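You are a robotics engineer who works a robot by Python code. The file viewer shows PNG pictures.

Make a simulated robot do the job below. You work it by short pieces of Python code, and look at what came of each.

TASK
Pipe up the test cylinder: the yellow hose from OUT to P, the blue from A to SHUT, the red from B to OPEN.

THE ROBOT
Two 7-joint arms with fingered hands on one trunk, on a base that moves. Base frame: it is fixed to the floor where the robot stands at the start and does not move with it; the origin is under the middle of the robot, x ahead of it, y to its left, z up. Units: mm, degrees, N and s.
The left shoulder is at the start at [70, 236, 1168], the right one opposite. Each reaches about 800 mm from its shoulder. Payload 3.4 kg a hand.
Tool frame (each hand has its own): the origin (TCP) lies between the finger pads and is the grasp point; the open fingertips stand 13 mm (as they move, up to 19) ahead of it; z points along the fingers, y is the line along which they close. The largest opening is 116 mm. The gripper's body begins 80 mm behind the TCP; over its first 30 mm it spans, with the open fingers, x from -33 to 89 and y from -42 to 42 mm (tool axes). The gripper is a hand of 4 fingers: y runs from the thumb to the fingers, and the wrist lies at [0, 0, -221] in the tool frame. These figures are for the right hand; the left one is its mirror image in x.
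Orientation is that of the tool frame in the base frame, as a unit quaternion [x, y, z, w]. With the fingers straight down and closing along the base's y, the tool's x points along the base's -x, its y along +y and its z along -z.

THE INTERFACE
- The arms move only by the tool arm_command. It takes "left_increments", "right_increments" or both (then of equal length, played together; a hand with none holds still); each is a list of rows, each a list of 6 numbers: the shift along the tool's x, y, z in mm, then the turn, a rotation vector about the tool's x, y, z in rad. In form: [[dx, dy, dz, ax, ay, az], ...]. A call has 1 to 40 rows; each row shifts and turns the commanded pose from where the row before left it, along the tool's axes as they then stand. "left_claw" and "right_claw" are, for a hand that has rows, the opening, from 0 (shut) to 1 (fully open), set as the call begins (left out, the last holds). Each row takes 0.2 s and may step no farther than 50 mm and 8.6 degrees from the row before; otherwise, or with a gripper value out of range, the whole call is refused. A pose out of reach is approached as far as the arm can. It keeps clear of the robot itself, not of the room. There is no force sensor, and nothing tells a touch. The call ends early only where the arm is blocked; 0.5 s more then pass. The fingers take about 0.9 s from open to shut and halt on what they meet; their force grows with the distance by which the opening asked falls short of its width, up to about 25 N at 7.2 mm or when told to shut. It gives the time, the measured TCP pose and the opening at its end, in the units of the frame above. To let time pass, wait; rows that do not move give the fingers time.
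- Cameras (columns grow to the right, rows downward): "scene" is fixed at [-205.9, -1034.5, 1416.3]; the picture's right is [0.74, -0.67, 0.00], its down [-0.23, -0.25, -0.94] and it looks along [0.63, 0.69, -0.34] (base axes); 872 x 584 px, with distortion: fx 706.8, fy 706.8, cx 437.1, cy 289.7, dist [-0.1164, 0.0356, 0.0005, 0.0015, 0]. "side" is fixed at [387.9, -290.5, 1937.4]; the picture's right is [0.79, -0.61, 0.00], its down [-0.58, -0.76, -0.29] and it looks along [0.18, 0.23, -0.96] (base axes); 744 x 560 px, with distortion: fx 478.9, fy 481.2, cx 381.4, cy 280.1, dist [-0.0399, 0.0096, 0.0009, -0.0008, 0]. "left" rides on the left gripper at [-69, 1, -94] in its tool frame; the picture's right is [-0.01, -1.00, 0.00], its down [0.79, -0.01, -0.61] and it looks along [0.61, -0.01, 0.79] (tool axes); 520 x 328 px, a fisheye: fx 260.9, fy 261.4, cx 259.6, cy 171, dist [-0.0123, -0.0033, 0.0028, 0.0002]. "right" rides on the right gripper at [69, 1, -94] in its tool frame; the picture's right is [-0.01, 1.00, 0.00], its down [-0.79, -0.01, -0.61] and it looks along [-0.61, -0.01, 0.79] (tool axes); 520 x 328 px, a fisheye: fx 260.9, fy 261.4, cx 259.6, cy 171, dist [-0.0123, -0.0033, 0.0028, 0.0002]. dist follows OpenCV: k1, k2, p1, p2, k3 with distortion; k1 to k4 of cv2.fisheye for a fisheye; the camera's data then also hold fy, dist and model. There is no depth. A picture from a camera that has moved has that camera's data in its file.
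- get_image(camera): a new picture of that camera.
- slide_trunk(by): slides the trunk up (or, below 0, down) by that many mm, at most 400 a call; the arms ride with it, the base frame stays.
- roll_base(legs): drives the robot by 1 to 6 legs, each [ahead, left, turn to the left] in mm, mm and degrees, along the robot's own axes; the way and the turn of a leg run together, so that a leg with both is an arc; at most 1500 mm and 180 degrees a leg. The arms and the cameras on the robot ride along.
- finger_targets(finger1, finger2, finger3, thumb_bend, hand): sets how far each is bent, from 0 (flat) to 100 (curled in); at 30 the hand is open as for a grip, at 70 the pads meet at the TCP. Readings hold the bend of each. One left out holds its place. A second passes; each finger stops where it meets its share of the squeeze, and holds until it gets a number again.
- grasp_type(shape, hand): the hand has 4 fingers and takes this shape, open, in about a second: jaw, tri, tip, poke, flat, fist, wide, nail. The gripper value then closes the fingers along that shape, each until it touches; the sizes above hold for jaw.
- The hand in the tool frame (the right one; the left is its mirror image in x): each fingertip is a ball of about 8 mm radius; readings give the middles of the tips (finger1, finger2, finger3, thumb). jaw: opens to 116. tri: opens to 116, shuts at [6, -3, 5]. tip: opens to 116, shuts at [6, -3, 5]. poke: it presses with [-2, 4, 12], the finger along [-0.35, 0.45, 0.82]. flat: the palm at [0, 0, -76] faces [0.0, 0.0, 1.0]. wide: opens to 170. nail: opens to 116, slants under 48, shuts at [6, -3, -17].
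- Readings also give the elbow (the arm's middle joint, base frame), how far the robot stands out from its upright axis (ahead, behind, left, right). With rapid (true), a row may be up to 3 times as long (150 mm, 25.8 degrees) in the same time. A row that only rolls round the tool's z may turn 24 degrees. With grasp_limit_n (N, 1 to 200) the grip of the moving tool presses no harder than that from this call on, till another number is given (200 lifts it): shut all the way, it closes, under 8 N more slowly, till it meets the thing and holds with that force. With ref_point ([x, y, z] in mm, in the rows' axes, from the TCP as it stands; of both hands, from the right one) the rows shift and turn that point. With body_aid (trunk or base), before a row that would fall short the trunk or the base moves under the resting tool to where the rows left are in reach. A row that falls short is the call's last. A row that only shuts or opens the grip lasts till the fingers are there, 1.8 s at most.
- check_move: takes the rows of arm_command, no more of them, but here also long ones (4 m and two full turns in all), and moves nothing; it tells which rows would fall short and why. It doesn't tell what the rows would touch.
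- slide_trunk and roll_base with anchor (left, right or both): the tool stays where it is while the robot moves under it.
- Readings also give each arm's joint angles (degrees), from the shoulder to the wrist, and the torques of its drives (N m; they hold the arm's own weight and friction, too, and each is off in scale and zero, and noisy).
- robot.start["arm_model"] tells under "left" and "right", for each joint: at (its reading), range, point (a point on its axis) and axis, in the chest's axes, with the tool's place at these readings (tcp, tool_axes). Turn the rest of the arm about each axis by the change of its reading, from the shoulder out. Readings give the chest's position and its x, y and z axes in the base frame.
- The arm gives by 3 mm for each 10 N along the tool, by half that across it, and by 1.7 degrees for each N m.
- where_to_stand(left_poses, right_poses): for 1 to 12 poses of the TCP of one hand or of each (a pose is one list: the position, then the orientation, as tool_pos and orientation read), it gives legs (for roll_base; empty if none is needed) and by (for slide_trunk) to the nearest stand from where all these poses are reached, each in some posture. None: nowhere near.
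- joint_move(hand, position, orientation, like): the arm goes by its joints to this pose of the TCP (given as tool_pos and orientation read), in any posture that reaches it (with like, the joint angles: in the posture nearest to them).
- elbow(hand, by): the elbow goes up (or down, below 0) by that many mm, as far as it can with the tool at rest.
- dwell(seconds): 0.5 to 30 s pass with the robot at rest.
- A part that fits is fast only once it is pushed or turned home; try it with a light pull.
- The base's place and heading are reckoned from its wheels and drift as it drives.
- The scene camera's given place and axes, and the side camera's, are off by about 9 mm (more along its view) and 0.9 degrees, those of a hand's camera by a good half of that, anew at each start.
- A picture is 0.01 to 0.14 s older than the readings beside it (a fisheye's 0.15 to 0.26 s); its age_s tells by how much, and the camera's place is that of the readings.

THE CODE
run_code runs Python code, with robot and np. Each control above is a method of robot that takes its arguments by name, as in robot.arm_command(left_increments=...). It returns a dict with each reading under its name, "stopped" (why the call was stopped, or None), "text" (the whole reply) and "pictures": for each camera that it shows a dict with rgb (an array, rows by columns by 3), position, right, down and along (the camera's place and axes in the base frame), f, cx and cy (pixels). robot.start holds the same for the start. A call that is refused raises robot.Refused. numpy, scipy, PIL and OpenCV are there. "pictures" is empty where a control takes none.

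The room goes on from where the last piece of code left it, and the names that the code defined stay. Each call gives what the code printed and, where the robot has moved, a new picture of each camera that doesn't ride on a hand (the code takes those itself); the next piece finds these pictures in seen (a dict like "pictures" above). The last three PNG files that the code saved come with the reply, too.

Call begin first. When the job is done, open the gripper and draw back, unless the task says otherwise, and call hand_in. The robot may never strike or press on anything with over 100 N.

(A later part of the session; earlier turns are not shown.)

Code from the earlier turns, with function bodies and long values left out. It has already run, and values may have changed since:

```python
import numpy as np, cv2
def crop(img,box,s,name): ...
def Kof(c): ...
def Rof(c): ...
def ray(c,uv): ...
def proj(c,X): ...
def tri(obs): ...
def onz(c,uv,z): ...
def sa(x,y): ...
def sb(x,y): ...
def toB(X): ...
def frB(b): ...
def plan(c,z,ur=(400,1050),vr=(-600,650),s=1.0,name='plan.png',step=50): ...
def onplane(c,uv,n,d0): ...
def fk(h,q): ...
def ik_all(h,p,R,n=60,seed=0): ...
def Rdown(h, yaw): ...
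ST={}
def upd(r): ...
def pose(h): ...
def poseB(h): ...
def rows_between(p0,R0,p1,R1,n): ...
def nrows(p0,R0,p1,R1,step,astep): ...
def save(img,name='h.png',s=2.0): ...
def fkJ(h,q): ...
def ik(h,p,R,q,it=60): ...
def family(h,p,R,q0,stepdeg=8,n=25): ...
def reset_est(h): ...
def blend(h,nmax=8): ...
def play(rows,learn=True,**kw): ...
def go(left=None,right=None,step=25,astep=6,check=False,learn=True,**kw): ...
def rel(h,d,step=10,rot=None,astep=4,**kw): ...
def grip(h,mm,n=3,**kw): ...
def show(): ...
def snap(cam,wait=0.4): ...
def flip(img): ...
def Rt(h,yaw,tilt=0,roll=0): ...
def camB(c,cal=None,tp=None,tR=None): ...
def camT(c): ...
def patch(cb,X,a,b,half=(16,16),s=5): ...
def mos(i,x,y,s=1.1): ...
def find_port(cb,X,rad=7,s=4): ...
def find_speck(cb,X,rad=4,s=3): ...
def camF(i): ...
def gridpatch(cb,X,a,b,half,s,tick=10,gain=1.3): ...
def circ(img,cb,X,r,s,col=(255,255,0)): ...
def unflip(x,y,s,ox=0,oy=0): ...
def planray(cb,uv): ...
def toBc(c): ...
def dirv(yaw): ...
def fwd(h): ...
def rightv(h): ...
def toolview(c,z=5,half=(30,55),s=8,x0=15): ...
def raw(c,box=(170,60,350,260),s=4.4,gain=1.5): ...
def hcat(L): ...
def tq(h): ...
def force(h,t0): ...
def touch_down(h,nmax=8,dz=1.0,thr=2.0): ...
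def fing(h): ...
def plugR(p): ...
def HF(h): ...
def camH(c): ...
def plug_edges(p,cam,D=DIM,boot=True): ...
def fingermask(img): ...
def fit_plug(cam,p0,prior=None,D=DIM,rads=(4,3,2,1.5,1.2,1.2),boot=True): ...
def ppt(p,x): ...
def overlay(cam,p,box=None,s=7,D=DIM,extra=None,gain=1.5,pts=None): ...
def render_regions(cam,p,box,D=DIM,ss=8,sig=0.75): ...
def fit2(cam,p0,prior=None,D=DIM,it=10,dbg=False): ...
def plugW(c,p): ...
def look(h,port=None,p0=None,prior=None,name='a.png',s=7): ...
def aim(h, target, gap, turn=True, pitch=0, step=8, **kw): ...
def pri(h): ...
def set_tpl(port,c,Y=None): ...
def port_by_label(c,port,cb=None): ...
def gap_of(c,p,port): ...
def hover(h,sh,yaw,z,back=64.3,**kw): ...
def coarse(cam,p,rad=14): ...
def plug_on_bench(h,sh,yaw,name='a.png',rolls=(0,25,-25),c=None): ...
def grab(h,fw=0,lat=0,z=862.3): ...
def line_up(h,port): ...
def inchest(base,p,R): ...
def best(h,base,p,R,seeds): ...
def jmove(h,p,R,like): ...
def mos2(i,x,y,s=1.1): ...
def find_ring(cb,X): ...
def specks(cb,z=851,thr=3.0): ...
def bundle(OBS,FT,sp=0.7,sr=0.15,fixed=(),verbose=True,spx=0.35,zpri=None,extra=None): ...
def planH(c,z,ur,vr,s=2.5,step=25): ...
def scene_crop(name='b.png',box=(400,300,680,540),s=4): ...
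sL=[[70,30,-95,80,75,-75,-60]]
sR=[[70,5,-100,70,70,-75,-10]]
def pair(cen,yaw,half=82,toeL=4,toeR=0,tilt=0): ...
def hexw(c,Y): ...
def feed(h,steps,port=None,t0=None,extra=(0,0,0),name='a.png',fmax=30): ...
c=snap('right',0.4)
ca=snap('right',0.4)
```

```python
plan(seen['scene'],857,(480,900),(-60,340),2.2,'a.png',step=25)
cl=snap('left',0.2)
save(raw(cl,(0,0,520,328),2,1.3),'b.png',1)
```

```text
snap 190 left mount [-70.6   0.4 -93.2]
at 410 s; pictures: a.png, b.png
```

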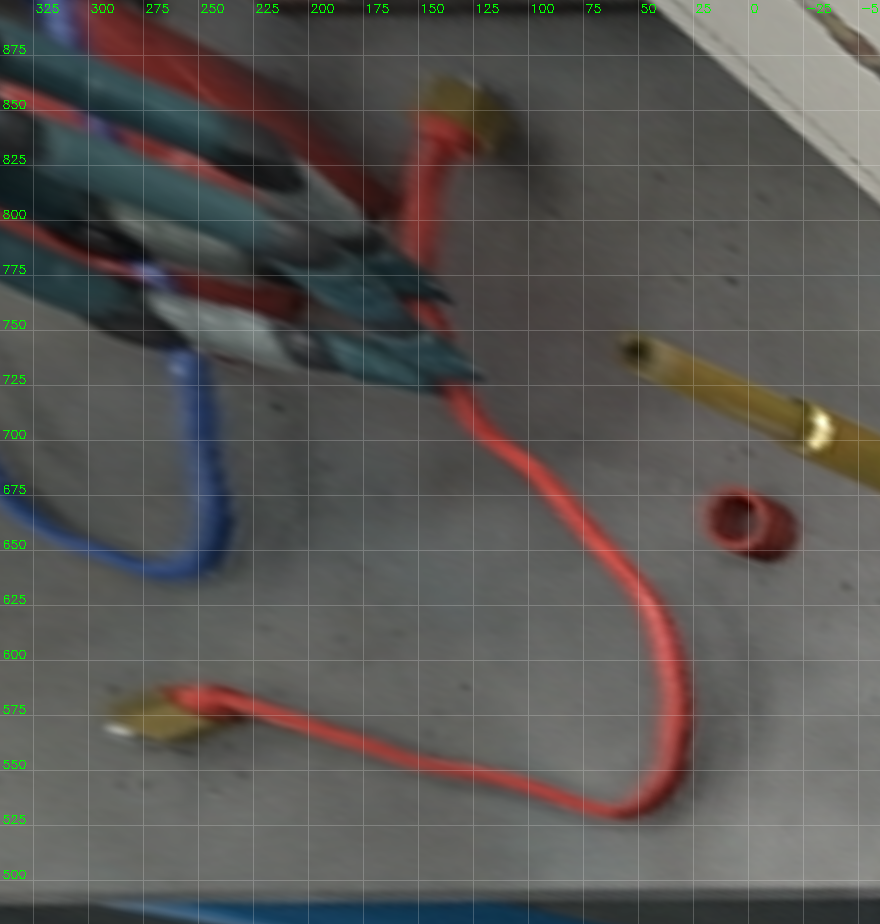

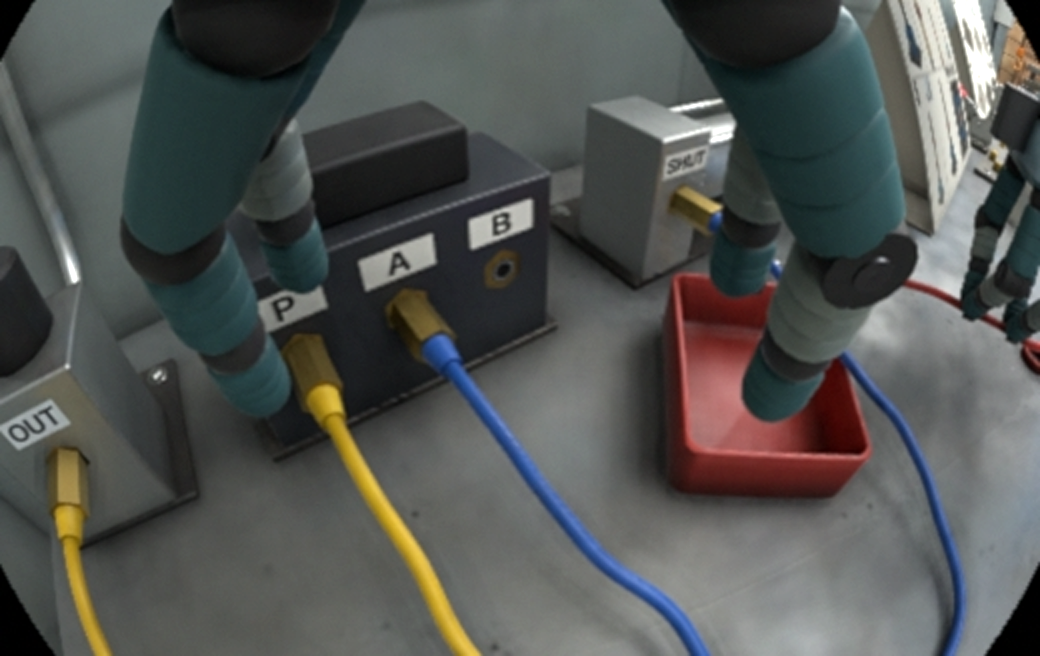

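```python
go(right=(np.array([714,60,866.]),Rt('right',22,0,0)),step=6,astep=4,learn=False)
grip('right',24,n=4,learn=False)
rel('right',(0,0,40))
go(right=(np.array([600,150,1000.]),Rt('right',70,0,0)),right_claw=1.0)
show()
c=snap('right',0.4)
save(raw(c,(0,0,520,328),2,1.3),'a.png',1)
save(planH(c,855,(490,760),(40,340),s=3),'b.png',1)
plan(seen['scene'],857,(480,900),(-60,340),2.2,'c.png',step=25)
```

```text
left est [810.1 344.8 964.4] meas-est [ 0.5 -0.4  0.1] x [0.807, -0.565, 0.172] z [0.141, -0.099, -0.985] op 102.8 elb [ 480.7  423.9 1225.5] q [69.5, 41.8, -80.0, 80.6, 78.7, -74.2, -108.9]
right est [599.7 149.9 999.8] meas-est [-1.9 -0.8 -1.2] x [-0.345, -0.939, -0.003] z [0.004, 0.002, -1.0] op 114.3 elb [ 754.1 -104.2 1281.2] q [87.8, -2.4, -101.8, 103.4, 84.6, -79.2, -31.8]
chest [ 368.6  -46.3 1297.5] t 416.7
snap 191 right mount [ 69.9   1.1 -96.6]
at 417 s; pictures: scene, side, a.png, b.png, c.png
```

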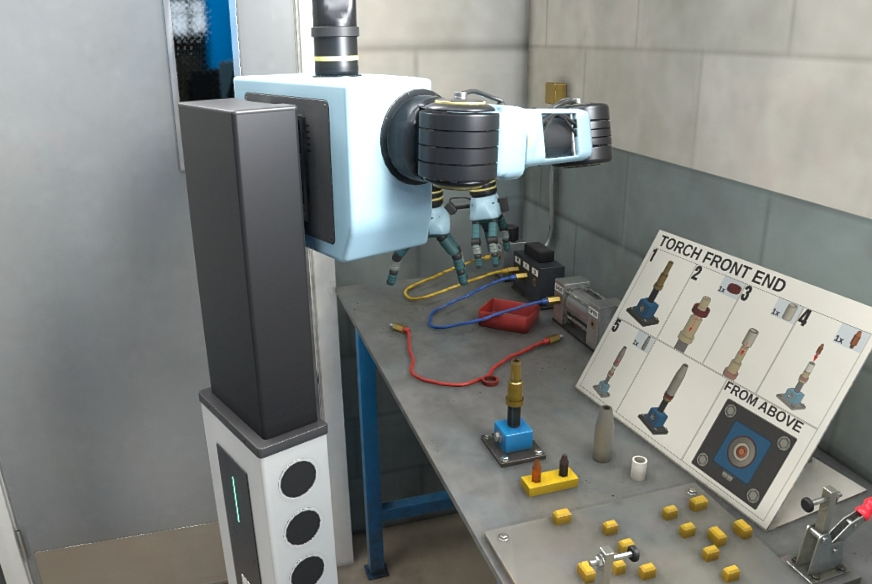

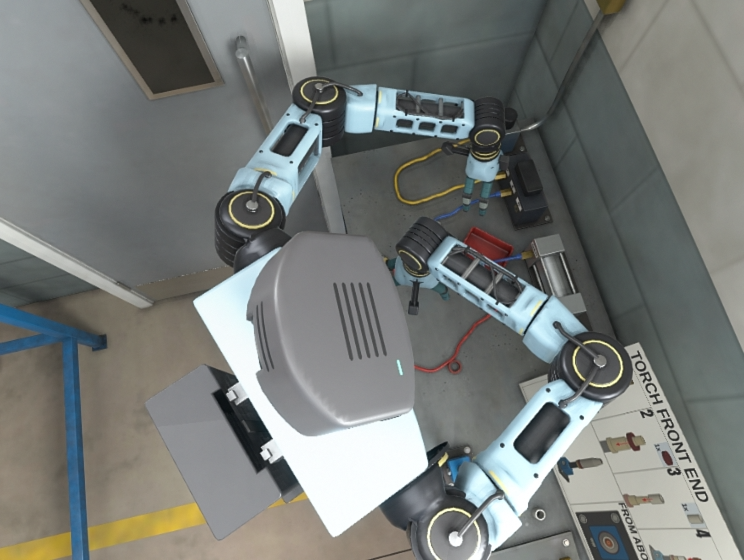

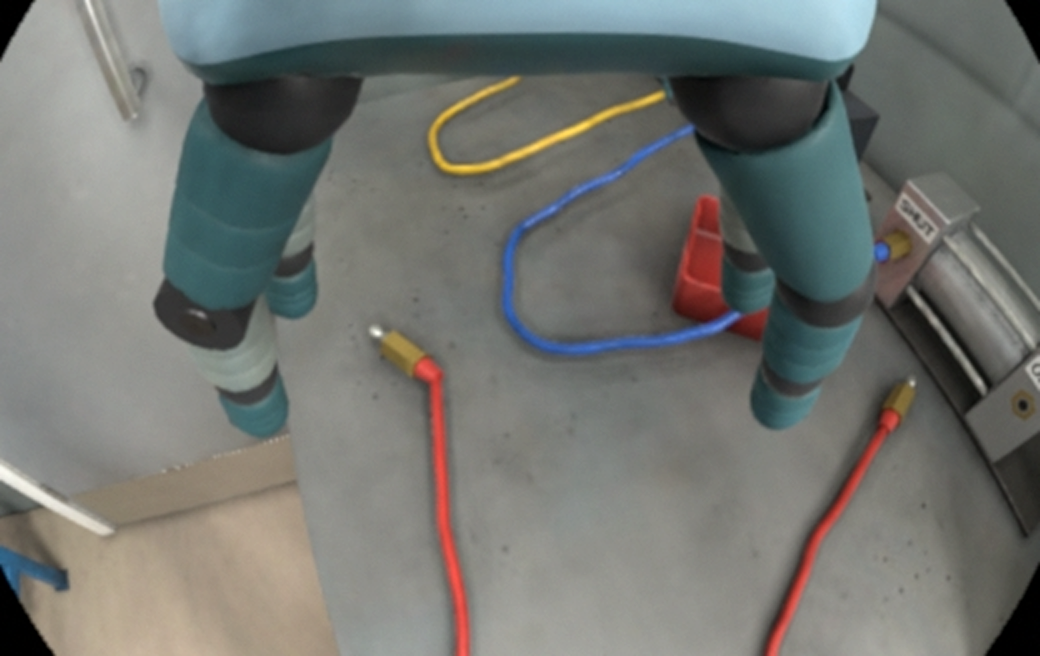

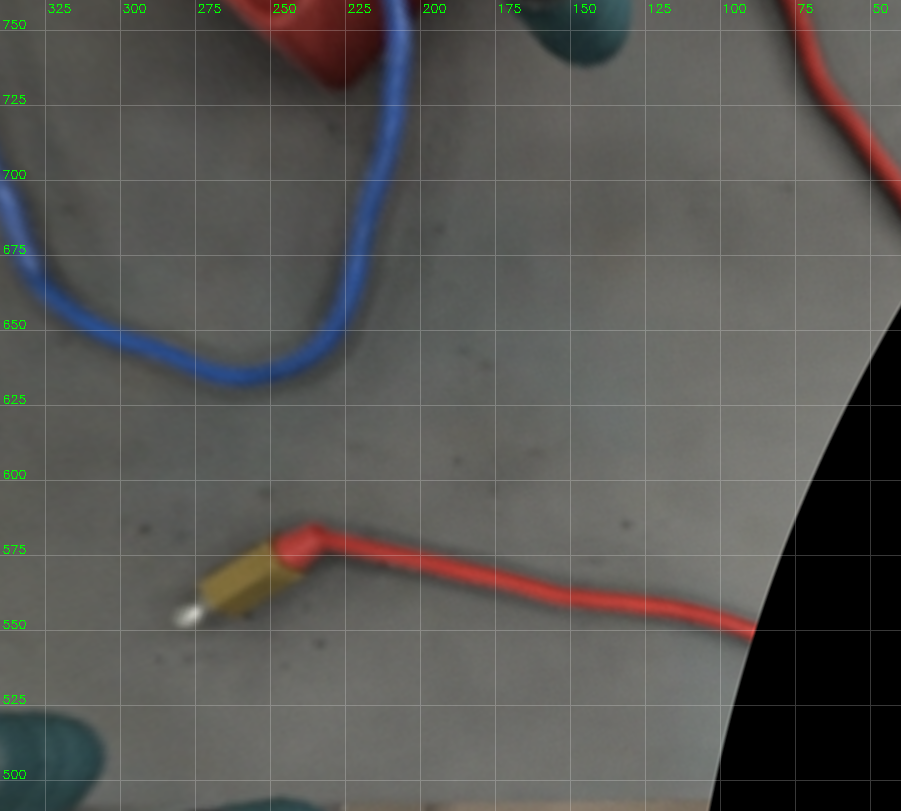

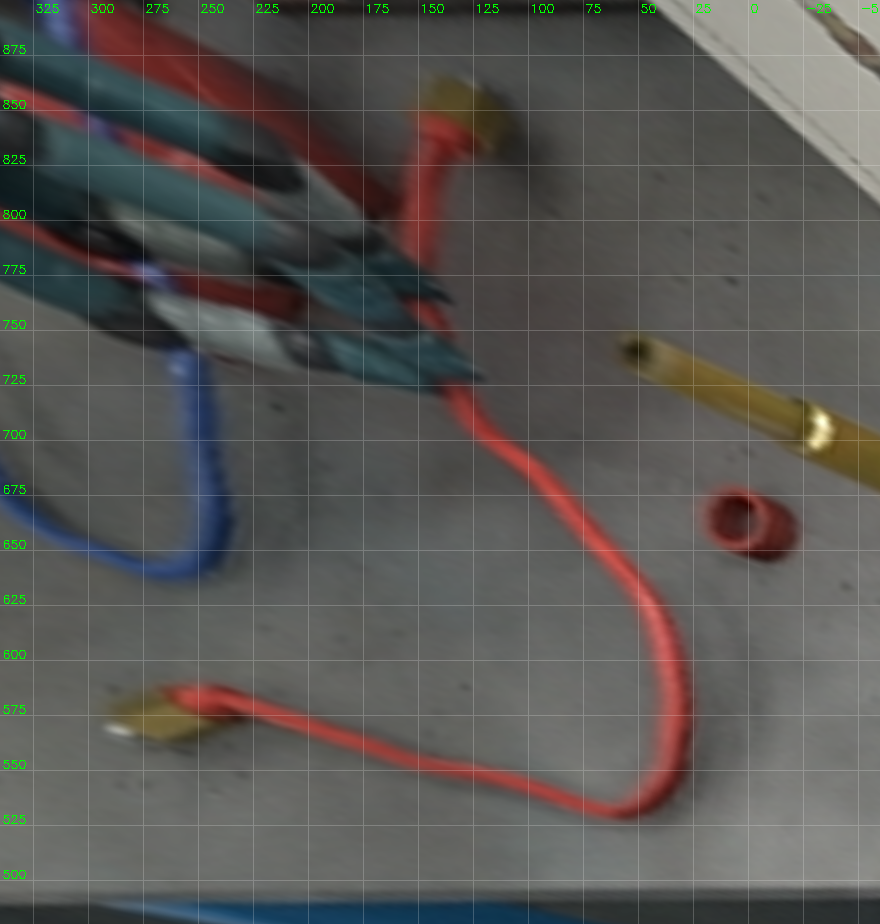

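```python
plan(seen['scene'],857,(480,900),(-60,340),2.2,'c.png',step=25)
base=(368,-45,1295,21.5)
for h,s in (('left',sL),('right',sR)):
    for p,yaw in (((572,198,863),77),((590,200,863),60),((620,160,863),45),((826,298,907),0),((826,43,907),0),((800,100,863),22)):
        try:
            r=best(h,base,np.array(p,float),Rt(h,yaw,0,0),s)
            print(h,p,yaw,[np.round(x,0) if not isinstance(x,(str,type(None))) else x for x in r] if r is not None else None)
        except Exception as e: print(h,p,'err',e)
```

```text
left (572, 198, 863) 77 [np.float64(17.0), array([  65.,   50., -111.,  127.,   51.,  -70.,   52.]), array([ 435.,  443., 1204.])]
left (590, 200, 863) 60 [np.float64(20.0), array([  68.,   48., -112.,  124.,   54.,  -69.,   34.]), array([ 448.,  439., 1209.])]
left (620, 160, 863) 45 [np.float64(27.0), array([ 58.,  39., -99., 117.,  53., -77.,  18.]), array([ 468.,  410., 1169.])]
left (826, 298, 907) 0 [np.float64(42.0), array([  80.,   23., -105.,   64.,   90.,  -68.,  -69.]), array([ 552.,  371., 1241.])]
left (826, 43, 907) 0 [np.float64(16.0), array([ 69.,  -7., -94.,  58.,  73., -78., -45.]), array([ 599.,  234., 1199.])]
left (800, 100, 863) 22 [np.float64(28.0), array([ 65.,   5., -95.,  67.,  69., -74., -23.]), array([ 576.,  286., 1176.])]
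right (572, 198, 863) 77 [np.float64(11.0), array([ 46., -12., -91.,  76.,  46., -88., -56.]), array([ 661.,  -92., 1114.])]
right (590, 200, 863) 60 [np.float64(12.0), array([ 46., -11., -88.,  75.,  45., -88., -42.]), array([ 663.,  -95., 1113.])]
right (620, 160, 863) 45 [np.float64(22.0), array([ 46.,  -1., -87.,  85.,  46., -90., -28.]), array([ 688., -136., 1106.])]
right (826, 298, 907) 0 None
right (826, 43, 907) 0 [np.float64(40.0), array([ 72.,  28., -97.,  89.,  74., -75.,  -4.]), array([ 780., -246., 1214.])]
right (800, 100, 863) 22 [np.float64(37.0), array([  69.,   14., -100.,   76.,   73.,  -71.,  -23.]), array([ 766., -183., 1192.])]
at 417 s; pictures: c.png
```

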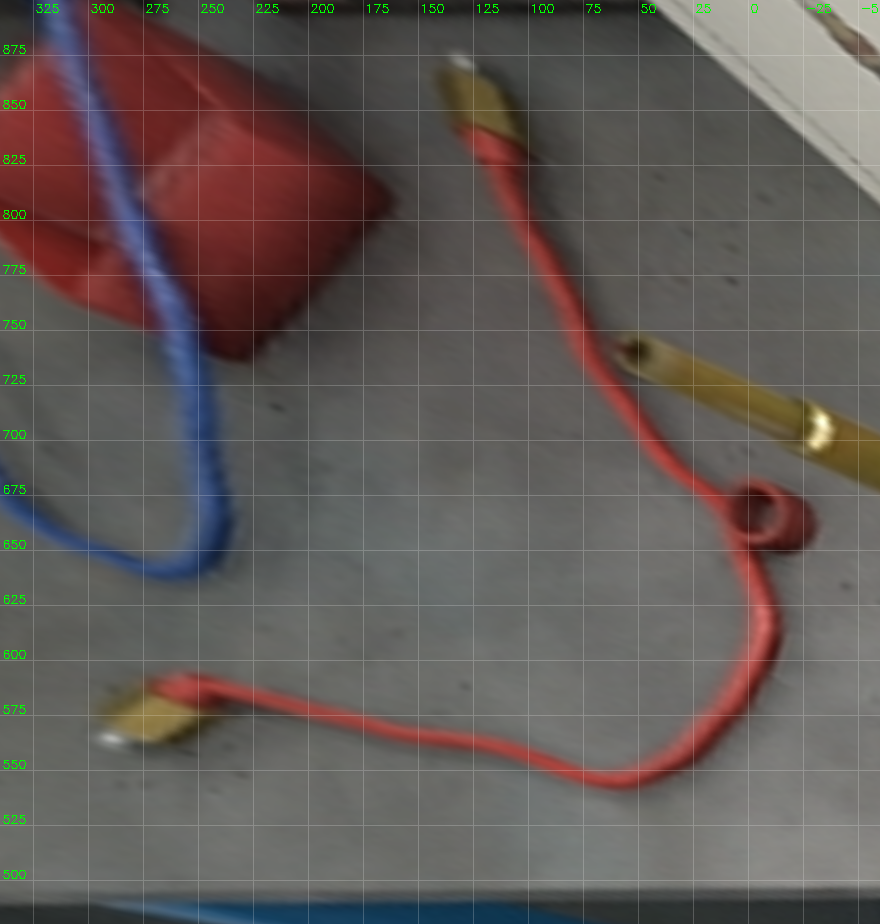

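```python
go(right=(np.array([790,90,960.]),Rt('right',23,0,0)),right_claw=0.3)
go(left=(np.array([720,280,970.]),Rt('left',10,0,0)),left_claw=0.4)
show()
go(left=(np.array([650,230,950.]),Rt('left',45,0,0)))
show()
```

```text
left est [720.2 280.1 970. ] meas-est [ 1.6  0.7 -0. ] x [0.985, 0.171, 0.004] z [0.003, 0.003, -1.0] op 46.8 elb [ 460.3  438.2 1217.1] q [67.5, 47.0, -80.6, 105.9, 73.0, -87.1, -43.5]
right est [790.   90.  960.1] meas-est [0.  0.1 0.2] x [-0.92, -0.392, 0.002] z [-0.002, -0.001, -1.0] op 34.4 elb [ 786.8 -210.2 1260.6] q [85.0, 19.7, -102.8, 92.6, 84.3, -75.7, -17.3]
chest [ 368.9  -46.4 1290.6] t 421.3
left est [650.  229.9 950. ] meas-est [-0.1 -0.7 -0.3] x [0.709, 0.705, 0.006] z [0.006, 0.002, -1.0] op 46.9 elb [ 430.4  442.5 1199.2] q [58.9, 51.2, -80.4, 123.1, 65.3, -87.7, 4.1]
right est [790.   90.1 960.1] meas-est [-0.   0.2  0.2] x [-0.92, -0.392, 0.002] z [-0.002, -0.001, -1.0] op 34.4 elb [ 790. -206. 1264.] q [85.0, 19.7, -102.8, 92.5, 84.4, -75.7, -17.4]
chest [ 366.4  -46.1 1290.5] t 423.1
at 423 s; pictures: scene, side
```

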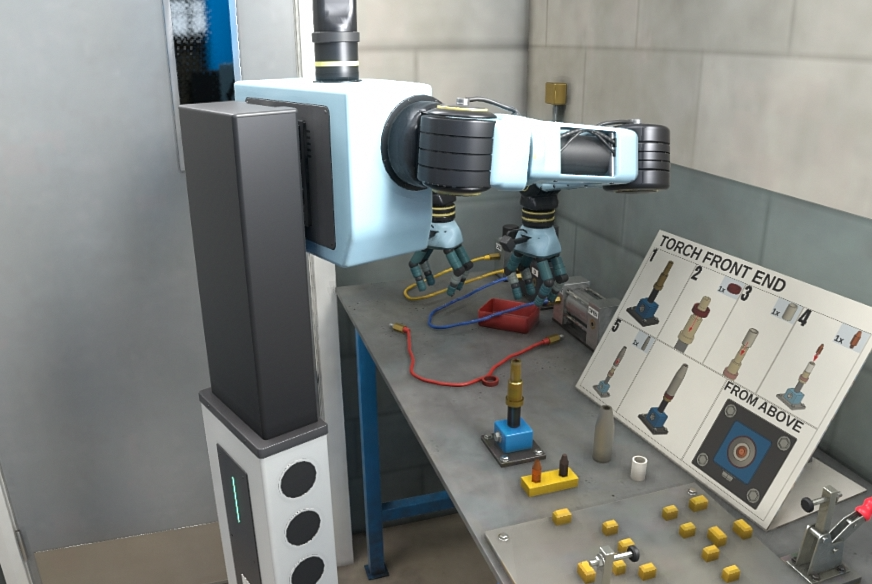

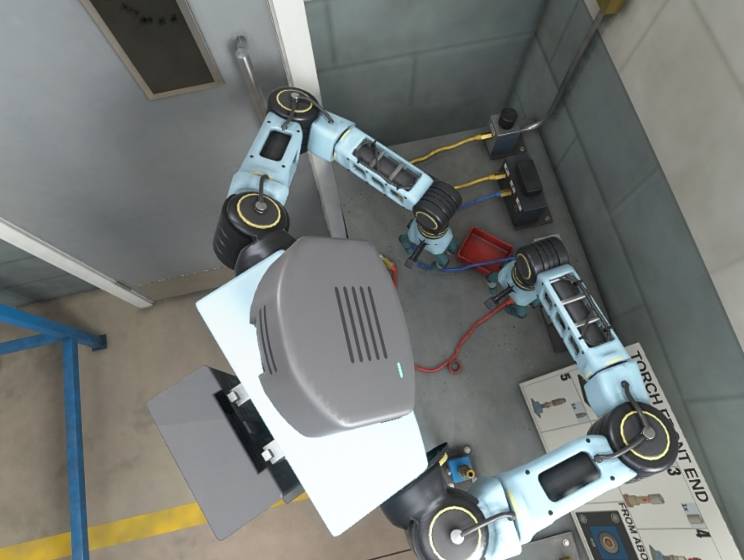

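```python
go(left=(np.array([610,205,925.]),Rt('left',62,0,0)),step=15)
show()
e=ST['left']['elbow'] if isinstance(ST.get('left'),dict) and 'elbow' in ST['left'] else None
print(list(ST.keys())[:20])
```

```text
left est [609.9 205.  924.9] meas-est [-0.4  0.3 -0.6] x [0.47, 0.883, 0.003] z [0.004, 0.001, -1.0] op 46.9 elb [ 418.6  437.5 1181.7] q [54.4, 52.2, -84.0, 129.7, 58.8, -86.7, 27.6]
right est [790.   90.1 960.1] meas-est [-0.1  0.1  0.2] x [-0.92, -0.392, 0.0] z [0.0, 0.0, -1.0] op 34.4 elb [ 786.8 -209.2 1262.9] q [85.2, 19.8, -102.7, 92.7, 84.6, -75.9, -17.4]
chest [ 367.7  -45.8 1288.7] t 424.5
['stopped', 'clock', 'left_tool_pos', 'left_orientation', 'left_opening', 'left_shape', 'left_bend', 'left_fingertips', 'left_joint angles', 'left_joint torques', 'left_elbow', 'right_tool_pos', 'right_orientation', 'right_opening', 'right_shape', 'right_bend', 'right_fingertips', 'right_joint angles', 'right_joint torques', 'right_elbow']
at 424 s; pictures: scene, side
```

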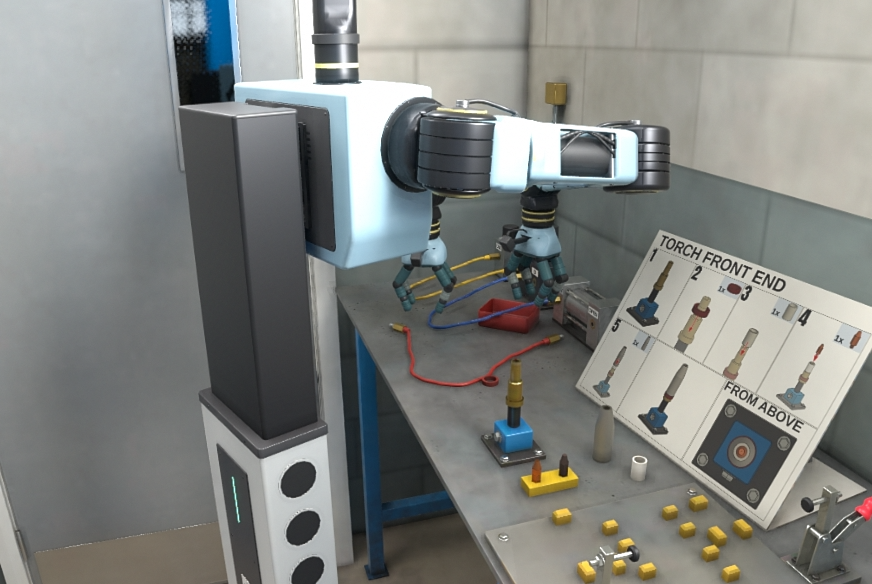

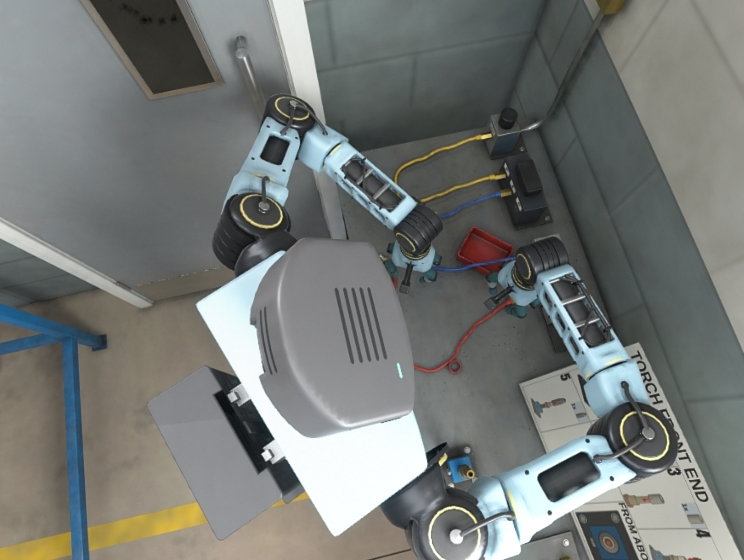

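```python
go(left=(np.array([574,204,890.]),Rt('left',77,0,0)),step=12)
show()
c=snap('left',0.4)
save(raw(c,(0,0,520,328),2,1.3),'a.png',1)
save(planH(c,857,(520,630),(150,310),s=6),'b.png',1)
```

```text
left est [573.9 203.9 890.1] meas-est [-0.7 -0.6  0.3] x [0.225, 0.974, 0.0] z [0.0, 0.0, -1.0] op 46.9 elb [ 387.4  442.4 1165.6] q [46.8, 55.8, -86.2, 132.2, 50.3, -82.8, 43.6]
right est [790.   90.1 960.1] meas-est [-0.1  0.1  0.2] x [-0.92, -0.392, 0.0] z [0.0, 0.0, -1.0] op 34.4 elb [ 786.8 -209.2 1262.9] q [85.2, 19.7, -102.7, 92.6, 84.6, -75.9, -17.4]
chest [ 367.6  -45.7 1288.7] t 426.0
snap 192 left mount [-67.9   0.9 -93.6]
at 426 s; pictures: scene, side, a.png, b.png
```

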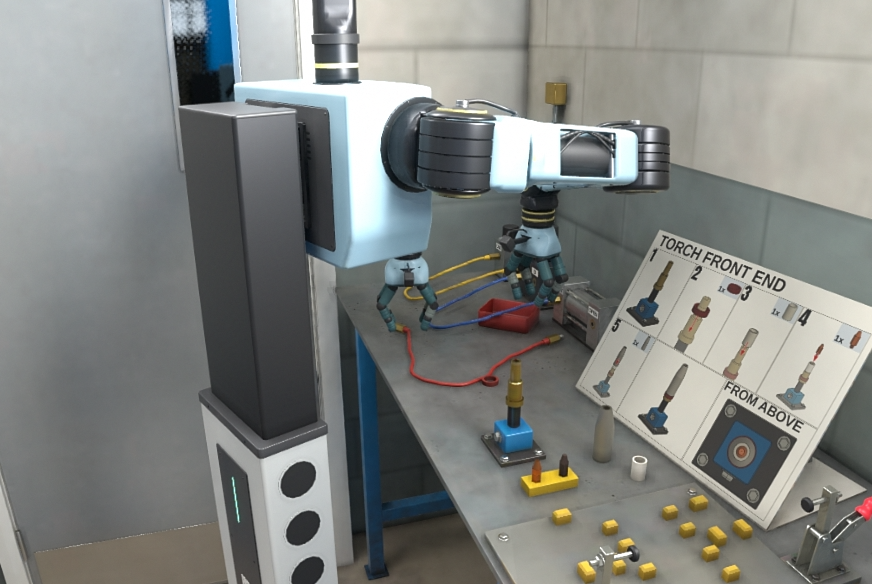

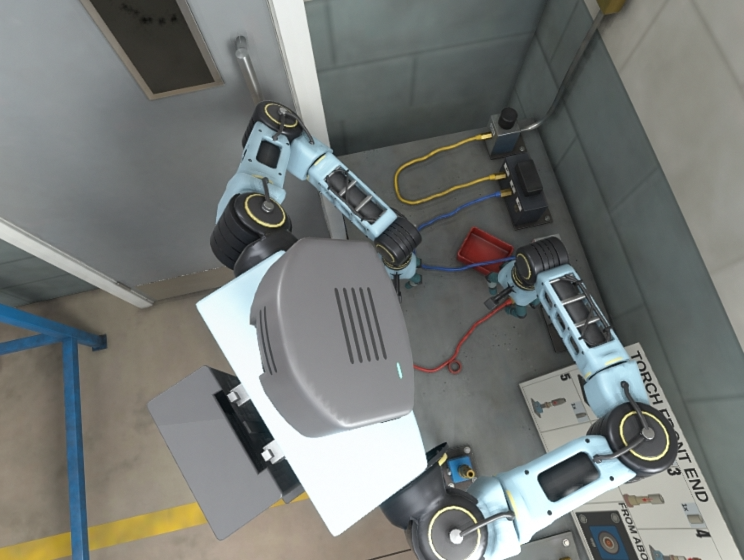

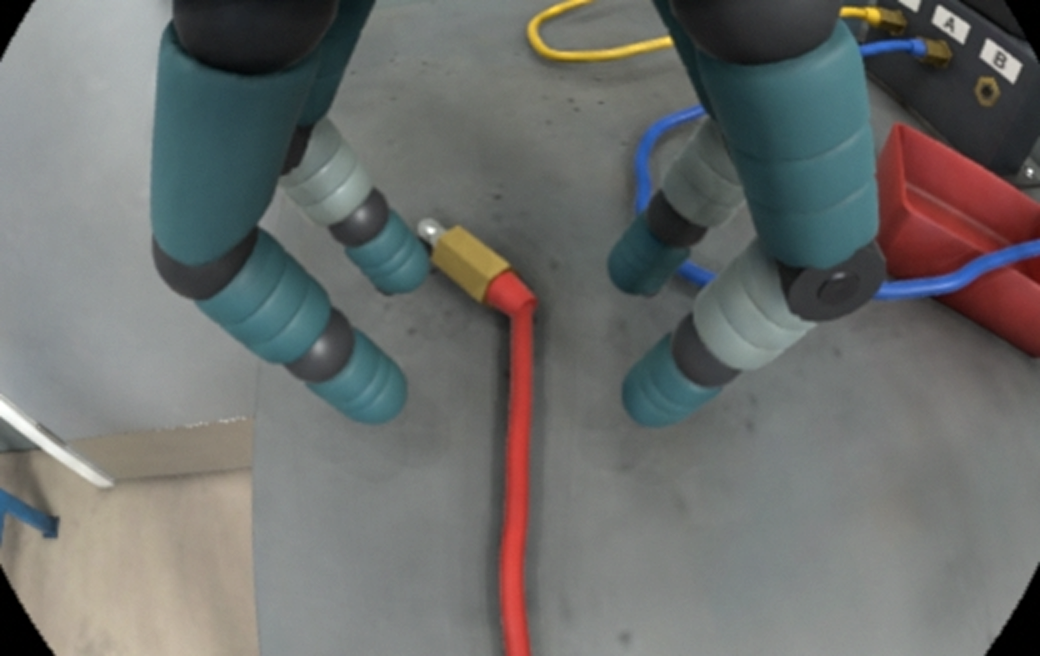

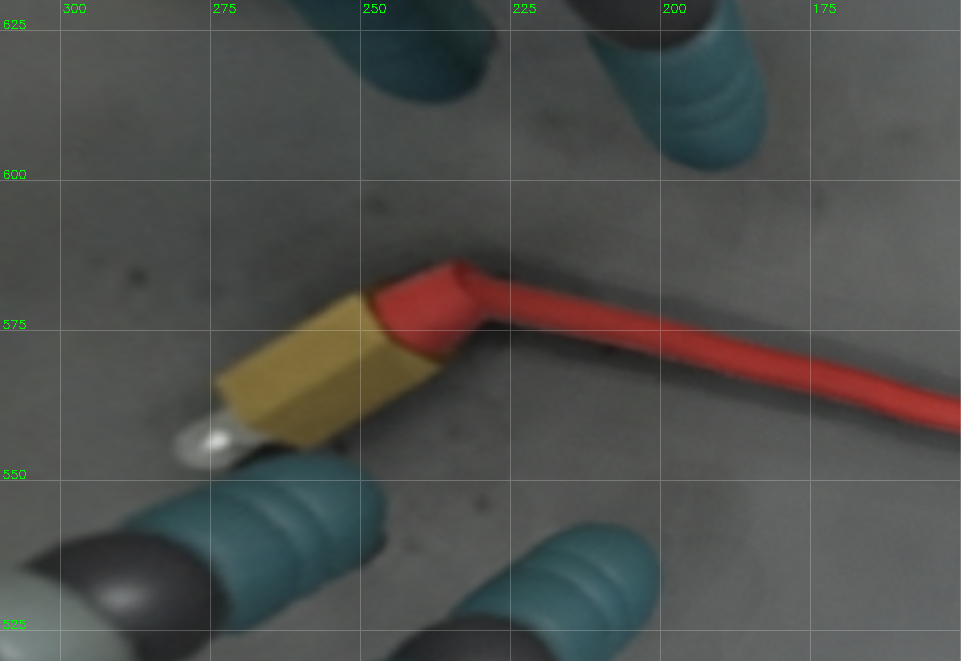

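```python
go(left=(np.array([574.8,205.5,870.]),Rt('left',76.5,0,0)),step=7,left_claw=0.22)
show()
touch_down('left',10)
show()
c=snap('left',0.4)
save(raw(c,(130,60,390,328),3,1.3),'a.png',1)
```

```text
left est [574.9 205.4 870. ] meas-est [ 0.6 -0.8  0.1] x [0.234, 0.972, -0.002] z [-0.001, -0.002, -1.0] op 21.8 elb [ 390.5  437.3 1163. ] q [45.3, 54.8, -87.3, 128.9, 48.4, -80.3, 42.1]
right est [790.   90.1 960.2] meas-est [-0.1  0.1  0.1] x [-0.92, -0.392, 0.0] z [0.0, 0.0, -1.0] op 34.4 elb [ 786.8 -209.2 1262.9] q [85.2, 19.8, -102.7, 92.6, 84.6, -75.9, -17.4]
chest [ 367.7  -45.7 1288.7] t 427.3
[574.9 205.4 868. ] [-0.1  1.7 -0.1] [-1.2 -0.  -0.4]
[574.9 205.4 867. ] [ 0.3 -0.9  0.1] [-0.5  0.5  0.3]
[574.9 205.4 866. ] [ 0.3 -0.9  1. ] [-0.1 -0.5 -2.2]
[574.9 205.4 865. ] [1.1 0.6 0.9] [-0.7  0.4  0.6]
[574.9 205.4 864. ] [-0.4 -1.2  0.4] [-1.3  0.2 -1.1]
[574.9 205.4 863. ] [-0.5 -0.9  1. ] [ 1.7 -1.1 -3.1]
[574.9 205.4 862. ] [-0.2 -0.6  1.8] [-1.   0.8  2.4]
left est [574.9 205.4 862. ] meas-est [-0.2 -0.6  1.8] x [0.234, 0.972, -0.001] z [0.002, -0.001, -1.0] op 25.5 elb [ 386.6  437.5 1159.7] q [44.6, 54.4, -87.7, 128.0, 47.4, -79.6, 42.0]
right est [790.   90.1 960.2] meas-est [-0.2  0.1  0.2] x [-0.92, -0.392, 0.0] z [0.0, 0.0, -1.0] op 34.4 elb [ 786.8 -209.2 1262.9] q [85.2, 19.7, -102.7, 92.6, 84.6, -75.9, -17.4]
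chest [ 367.5  -45.9 1288.8] t 431.1
snap 193 left mount [-68.5   1.8 -93.9]
at 431 s; pictures: scene, side, a.png
```

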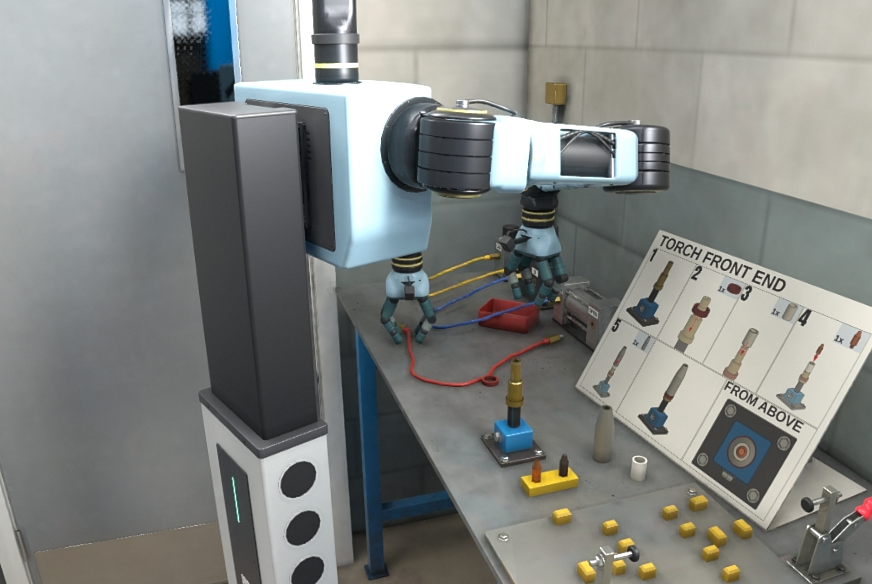

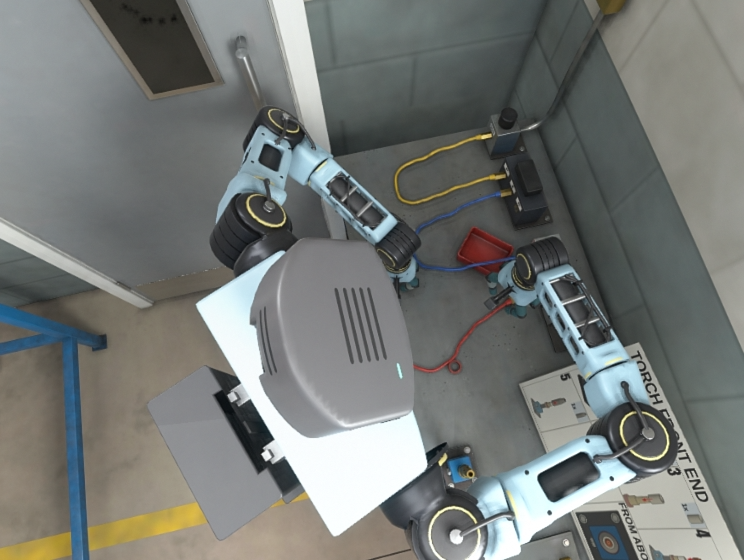

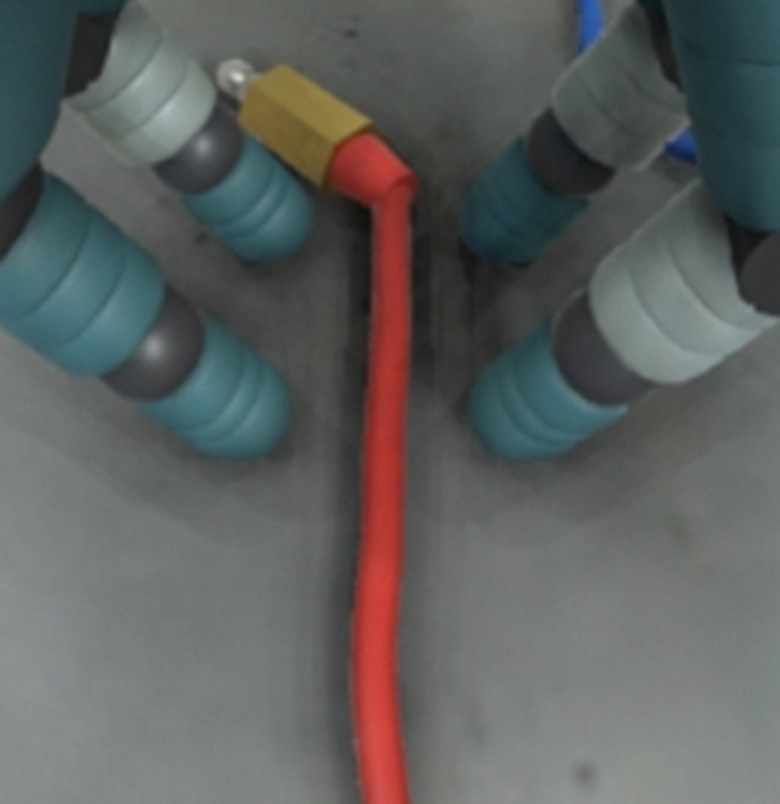

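```python
grip('left',0,n=5,learn=False,grasp_limit_n=200)
ca=snap('left',0.4)
fing('left')
rel('left',(0,0,16),step=4,learn=False)
c=snap('left',0.6)
fing('left')
save(hcat([raw(ca,(150,40,370,300),3,1.3),raw(c,(150,40,370,300),3,1.3)]),'a.png',1)
scene_crop('b.png',(360,280,470,370),9)
```

```text
snap 194 left mount [-68.9   0.7 -93.5]
left 0.2 [[-19.5, 7.2, 5.0], [18.8, 9.2, 5.7], [19.2, -9.4, 5.4], [-18.7, -9.1, 5.3]] [70.0, 69.0, 69.0, 70.0]
snap 195 left mount [-69.7   1.7 -93.9]
left 0.2 [[-19.5, 7.2, 5.0], [18.8, 9.2, 5.7], [19.2, -9.4, 5.4], [-18.7, -9.1, 5.3]] [70.0, 69.0, 69.0, 70.0]
at 435 s; pictures: scene, side, a.png, b.png
```

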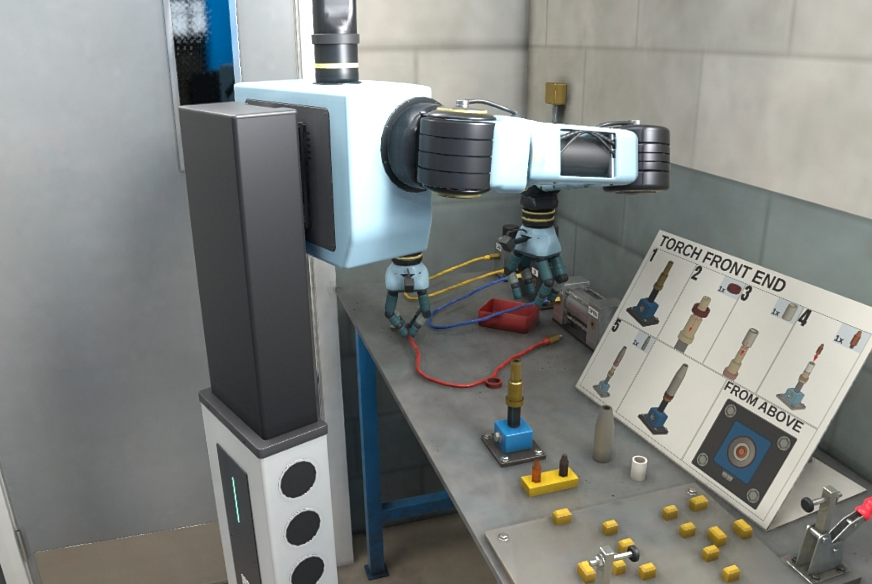

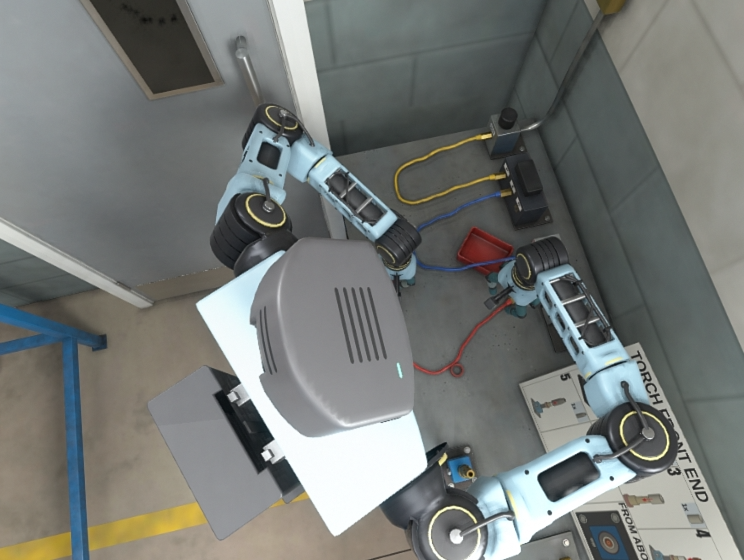

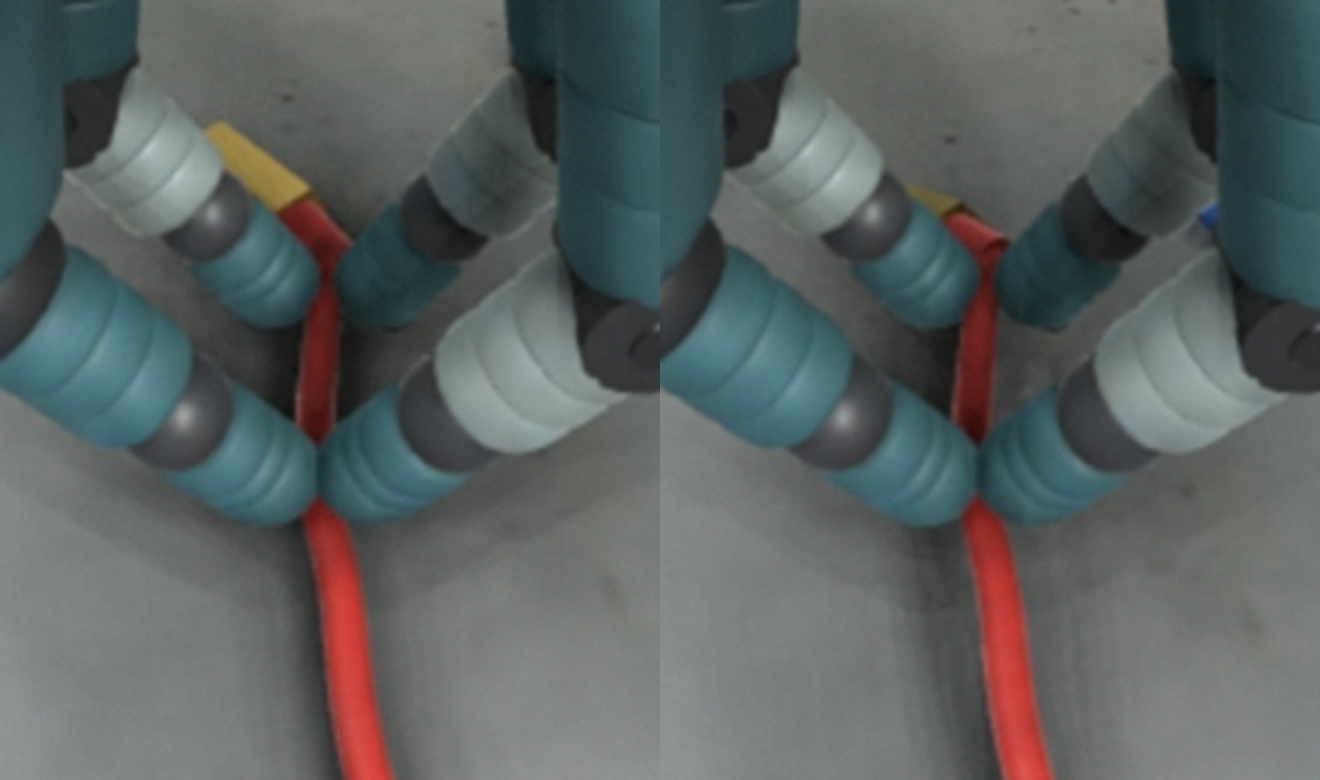

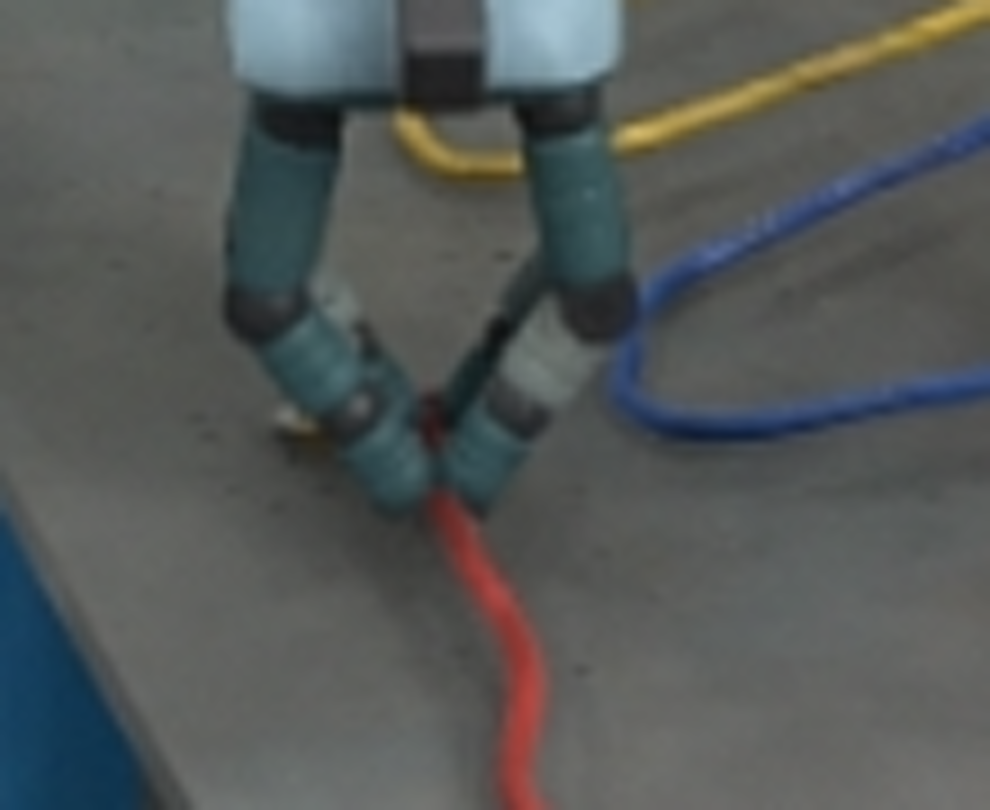

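```python
rel('left',(6,18,25),step=5,learn=False)
c=snap('left',0.6)
fing('left'); show()
save(raw(c,(150,40,370,300),3,1.3),'a.png',1)
scene_crop('b.png',(360,270,520,400),7)
```

```text
snap 197 left mount [-67.4   1.2 -94.4]
left 0.2 [[-19.5, 7.2, 5.0], [18.8, 9.2, 5.7], [19.2, -9.4, 5.4], [-18.7, -9.1, 5.3]] [70.0, 69.0, 69.0, 70.0]
left est [580.9 223.4 903. ] meas-est [-1.2 -1.4 -0. ] x [0.234, 0.972, -0.003] z [0.0, -0.003, -1.0] op 0.2 elb [ 378.6  445.3 1178.2] q [48.1, 59.0, -83.5, 132.5, 54.2, -82.7, 39.5]
right est [790.   90.1 960.2] meas-est [-0.1  0.2  0.1] x [-0.92, -0.392, 0.0] z [0.0, 0.0, -1.0] op 34.4 elb [ 786.8 -209.2 1262.9] q [85.2, 19.8, -102.7, 92.6, 84.6, -75.9, -17.4]
chest [ 367.3  -46.4 1288.5] t 436.5
at 436 s; pictures: scene, side, a.png, b.png
```

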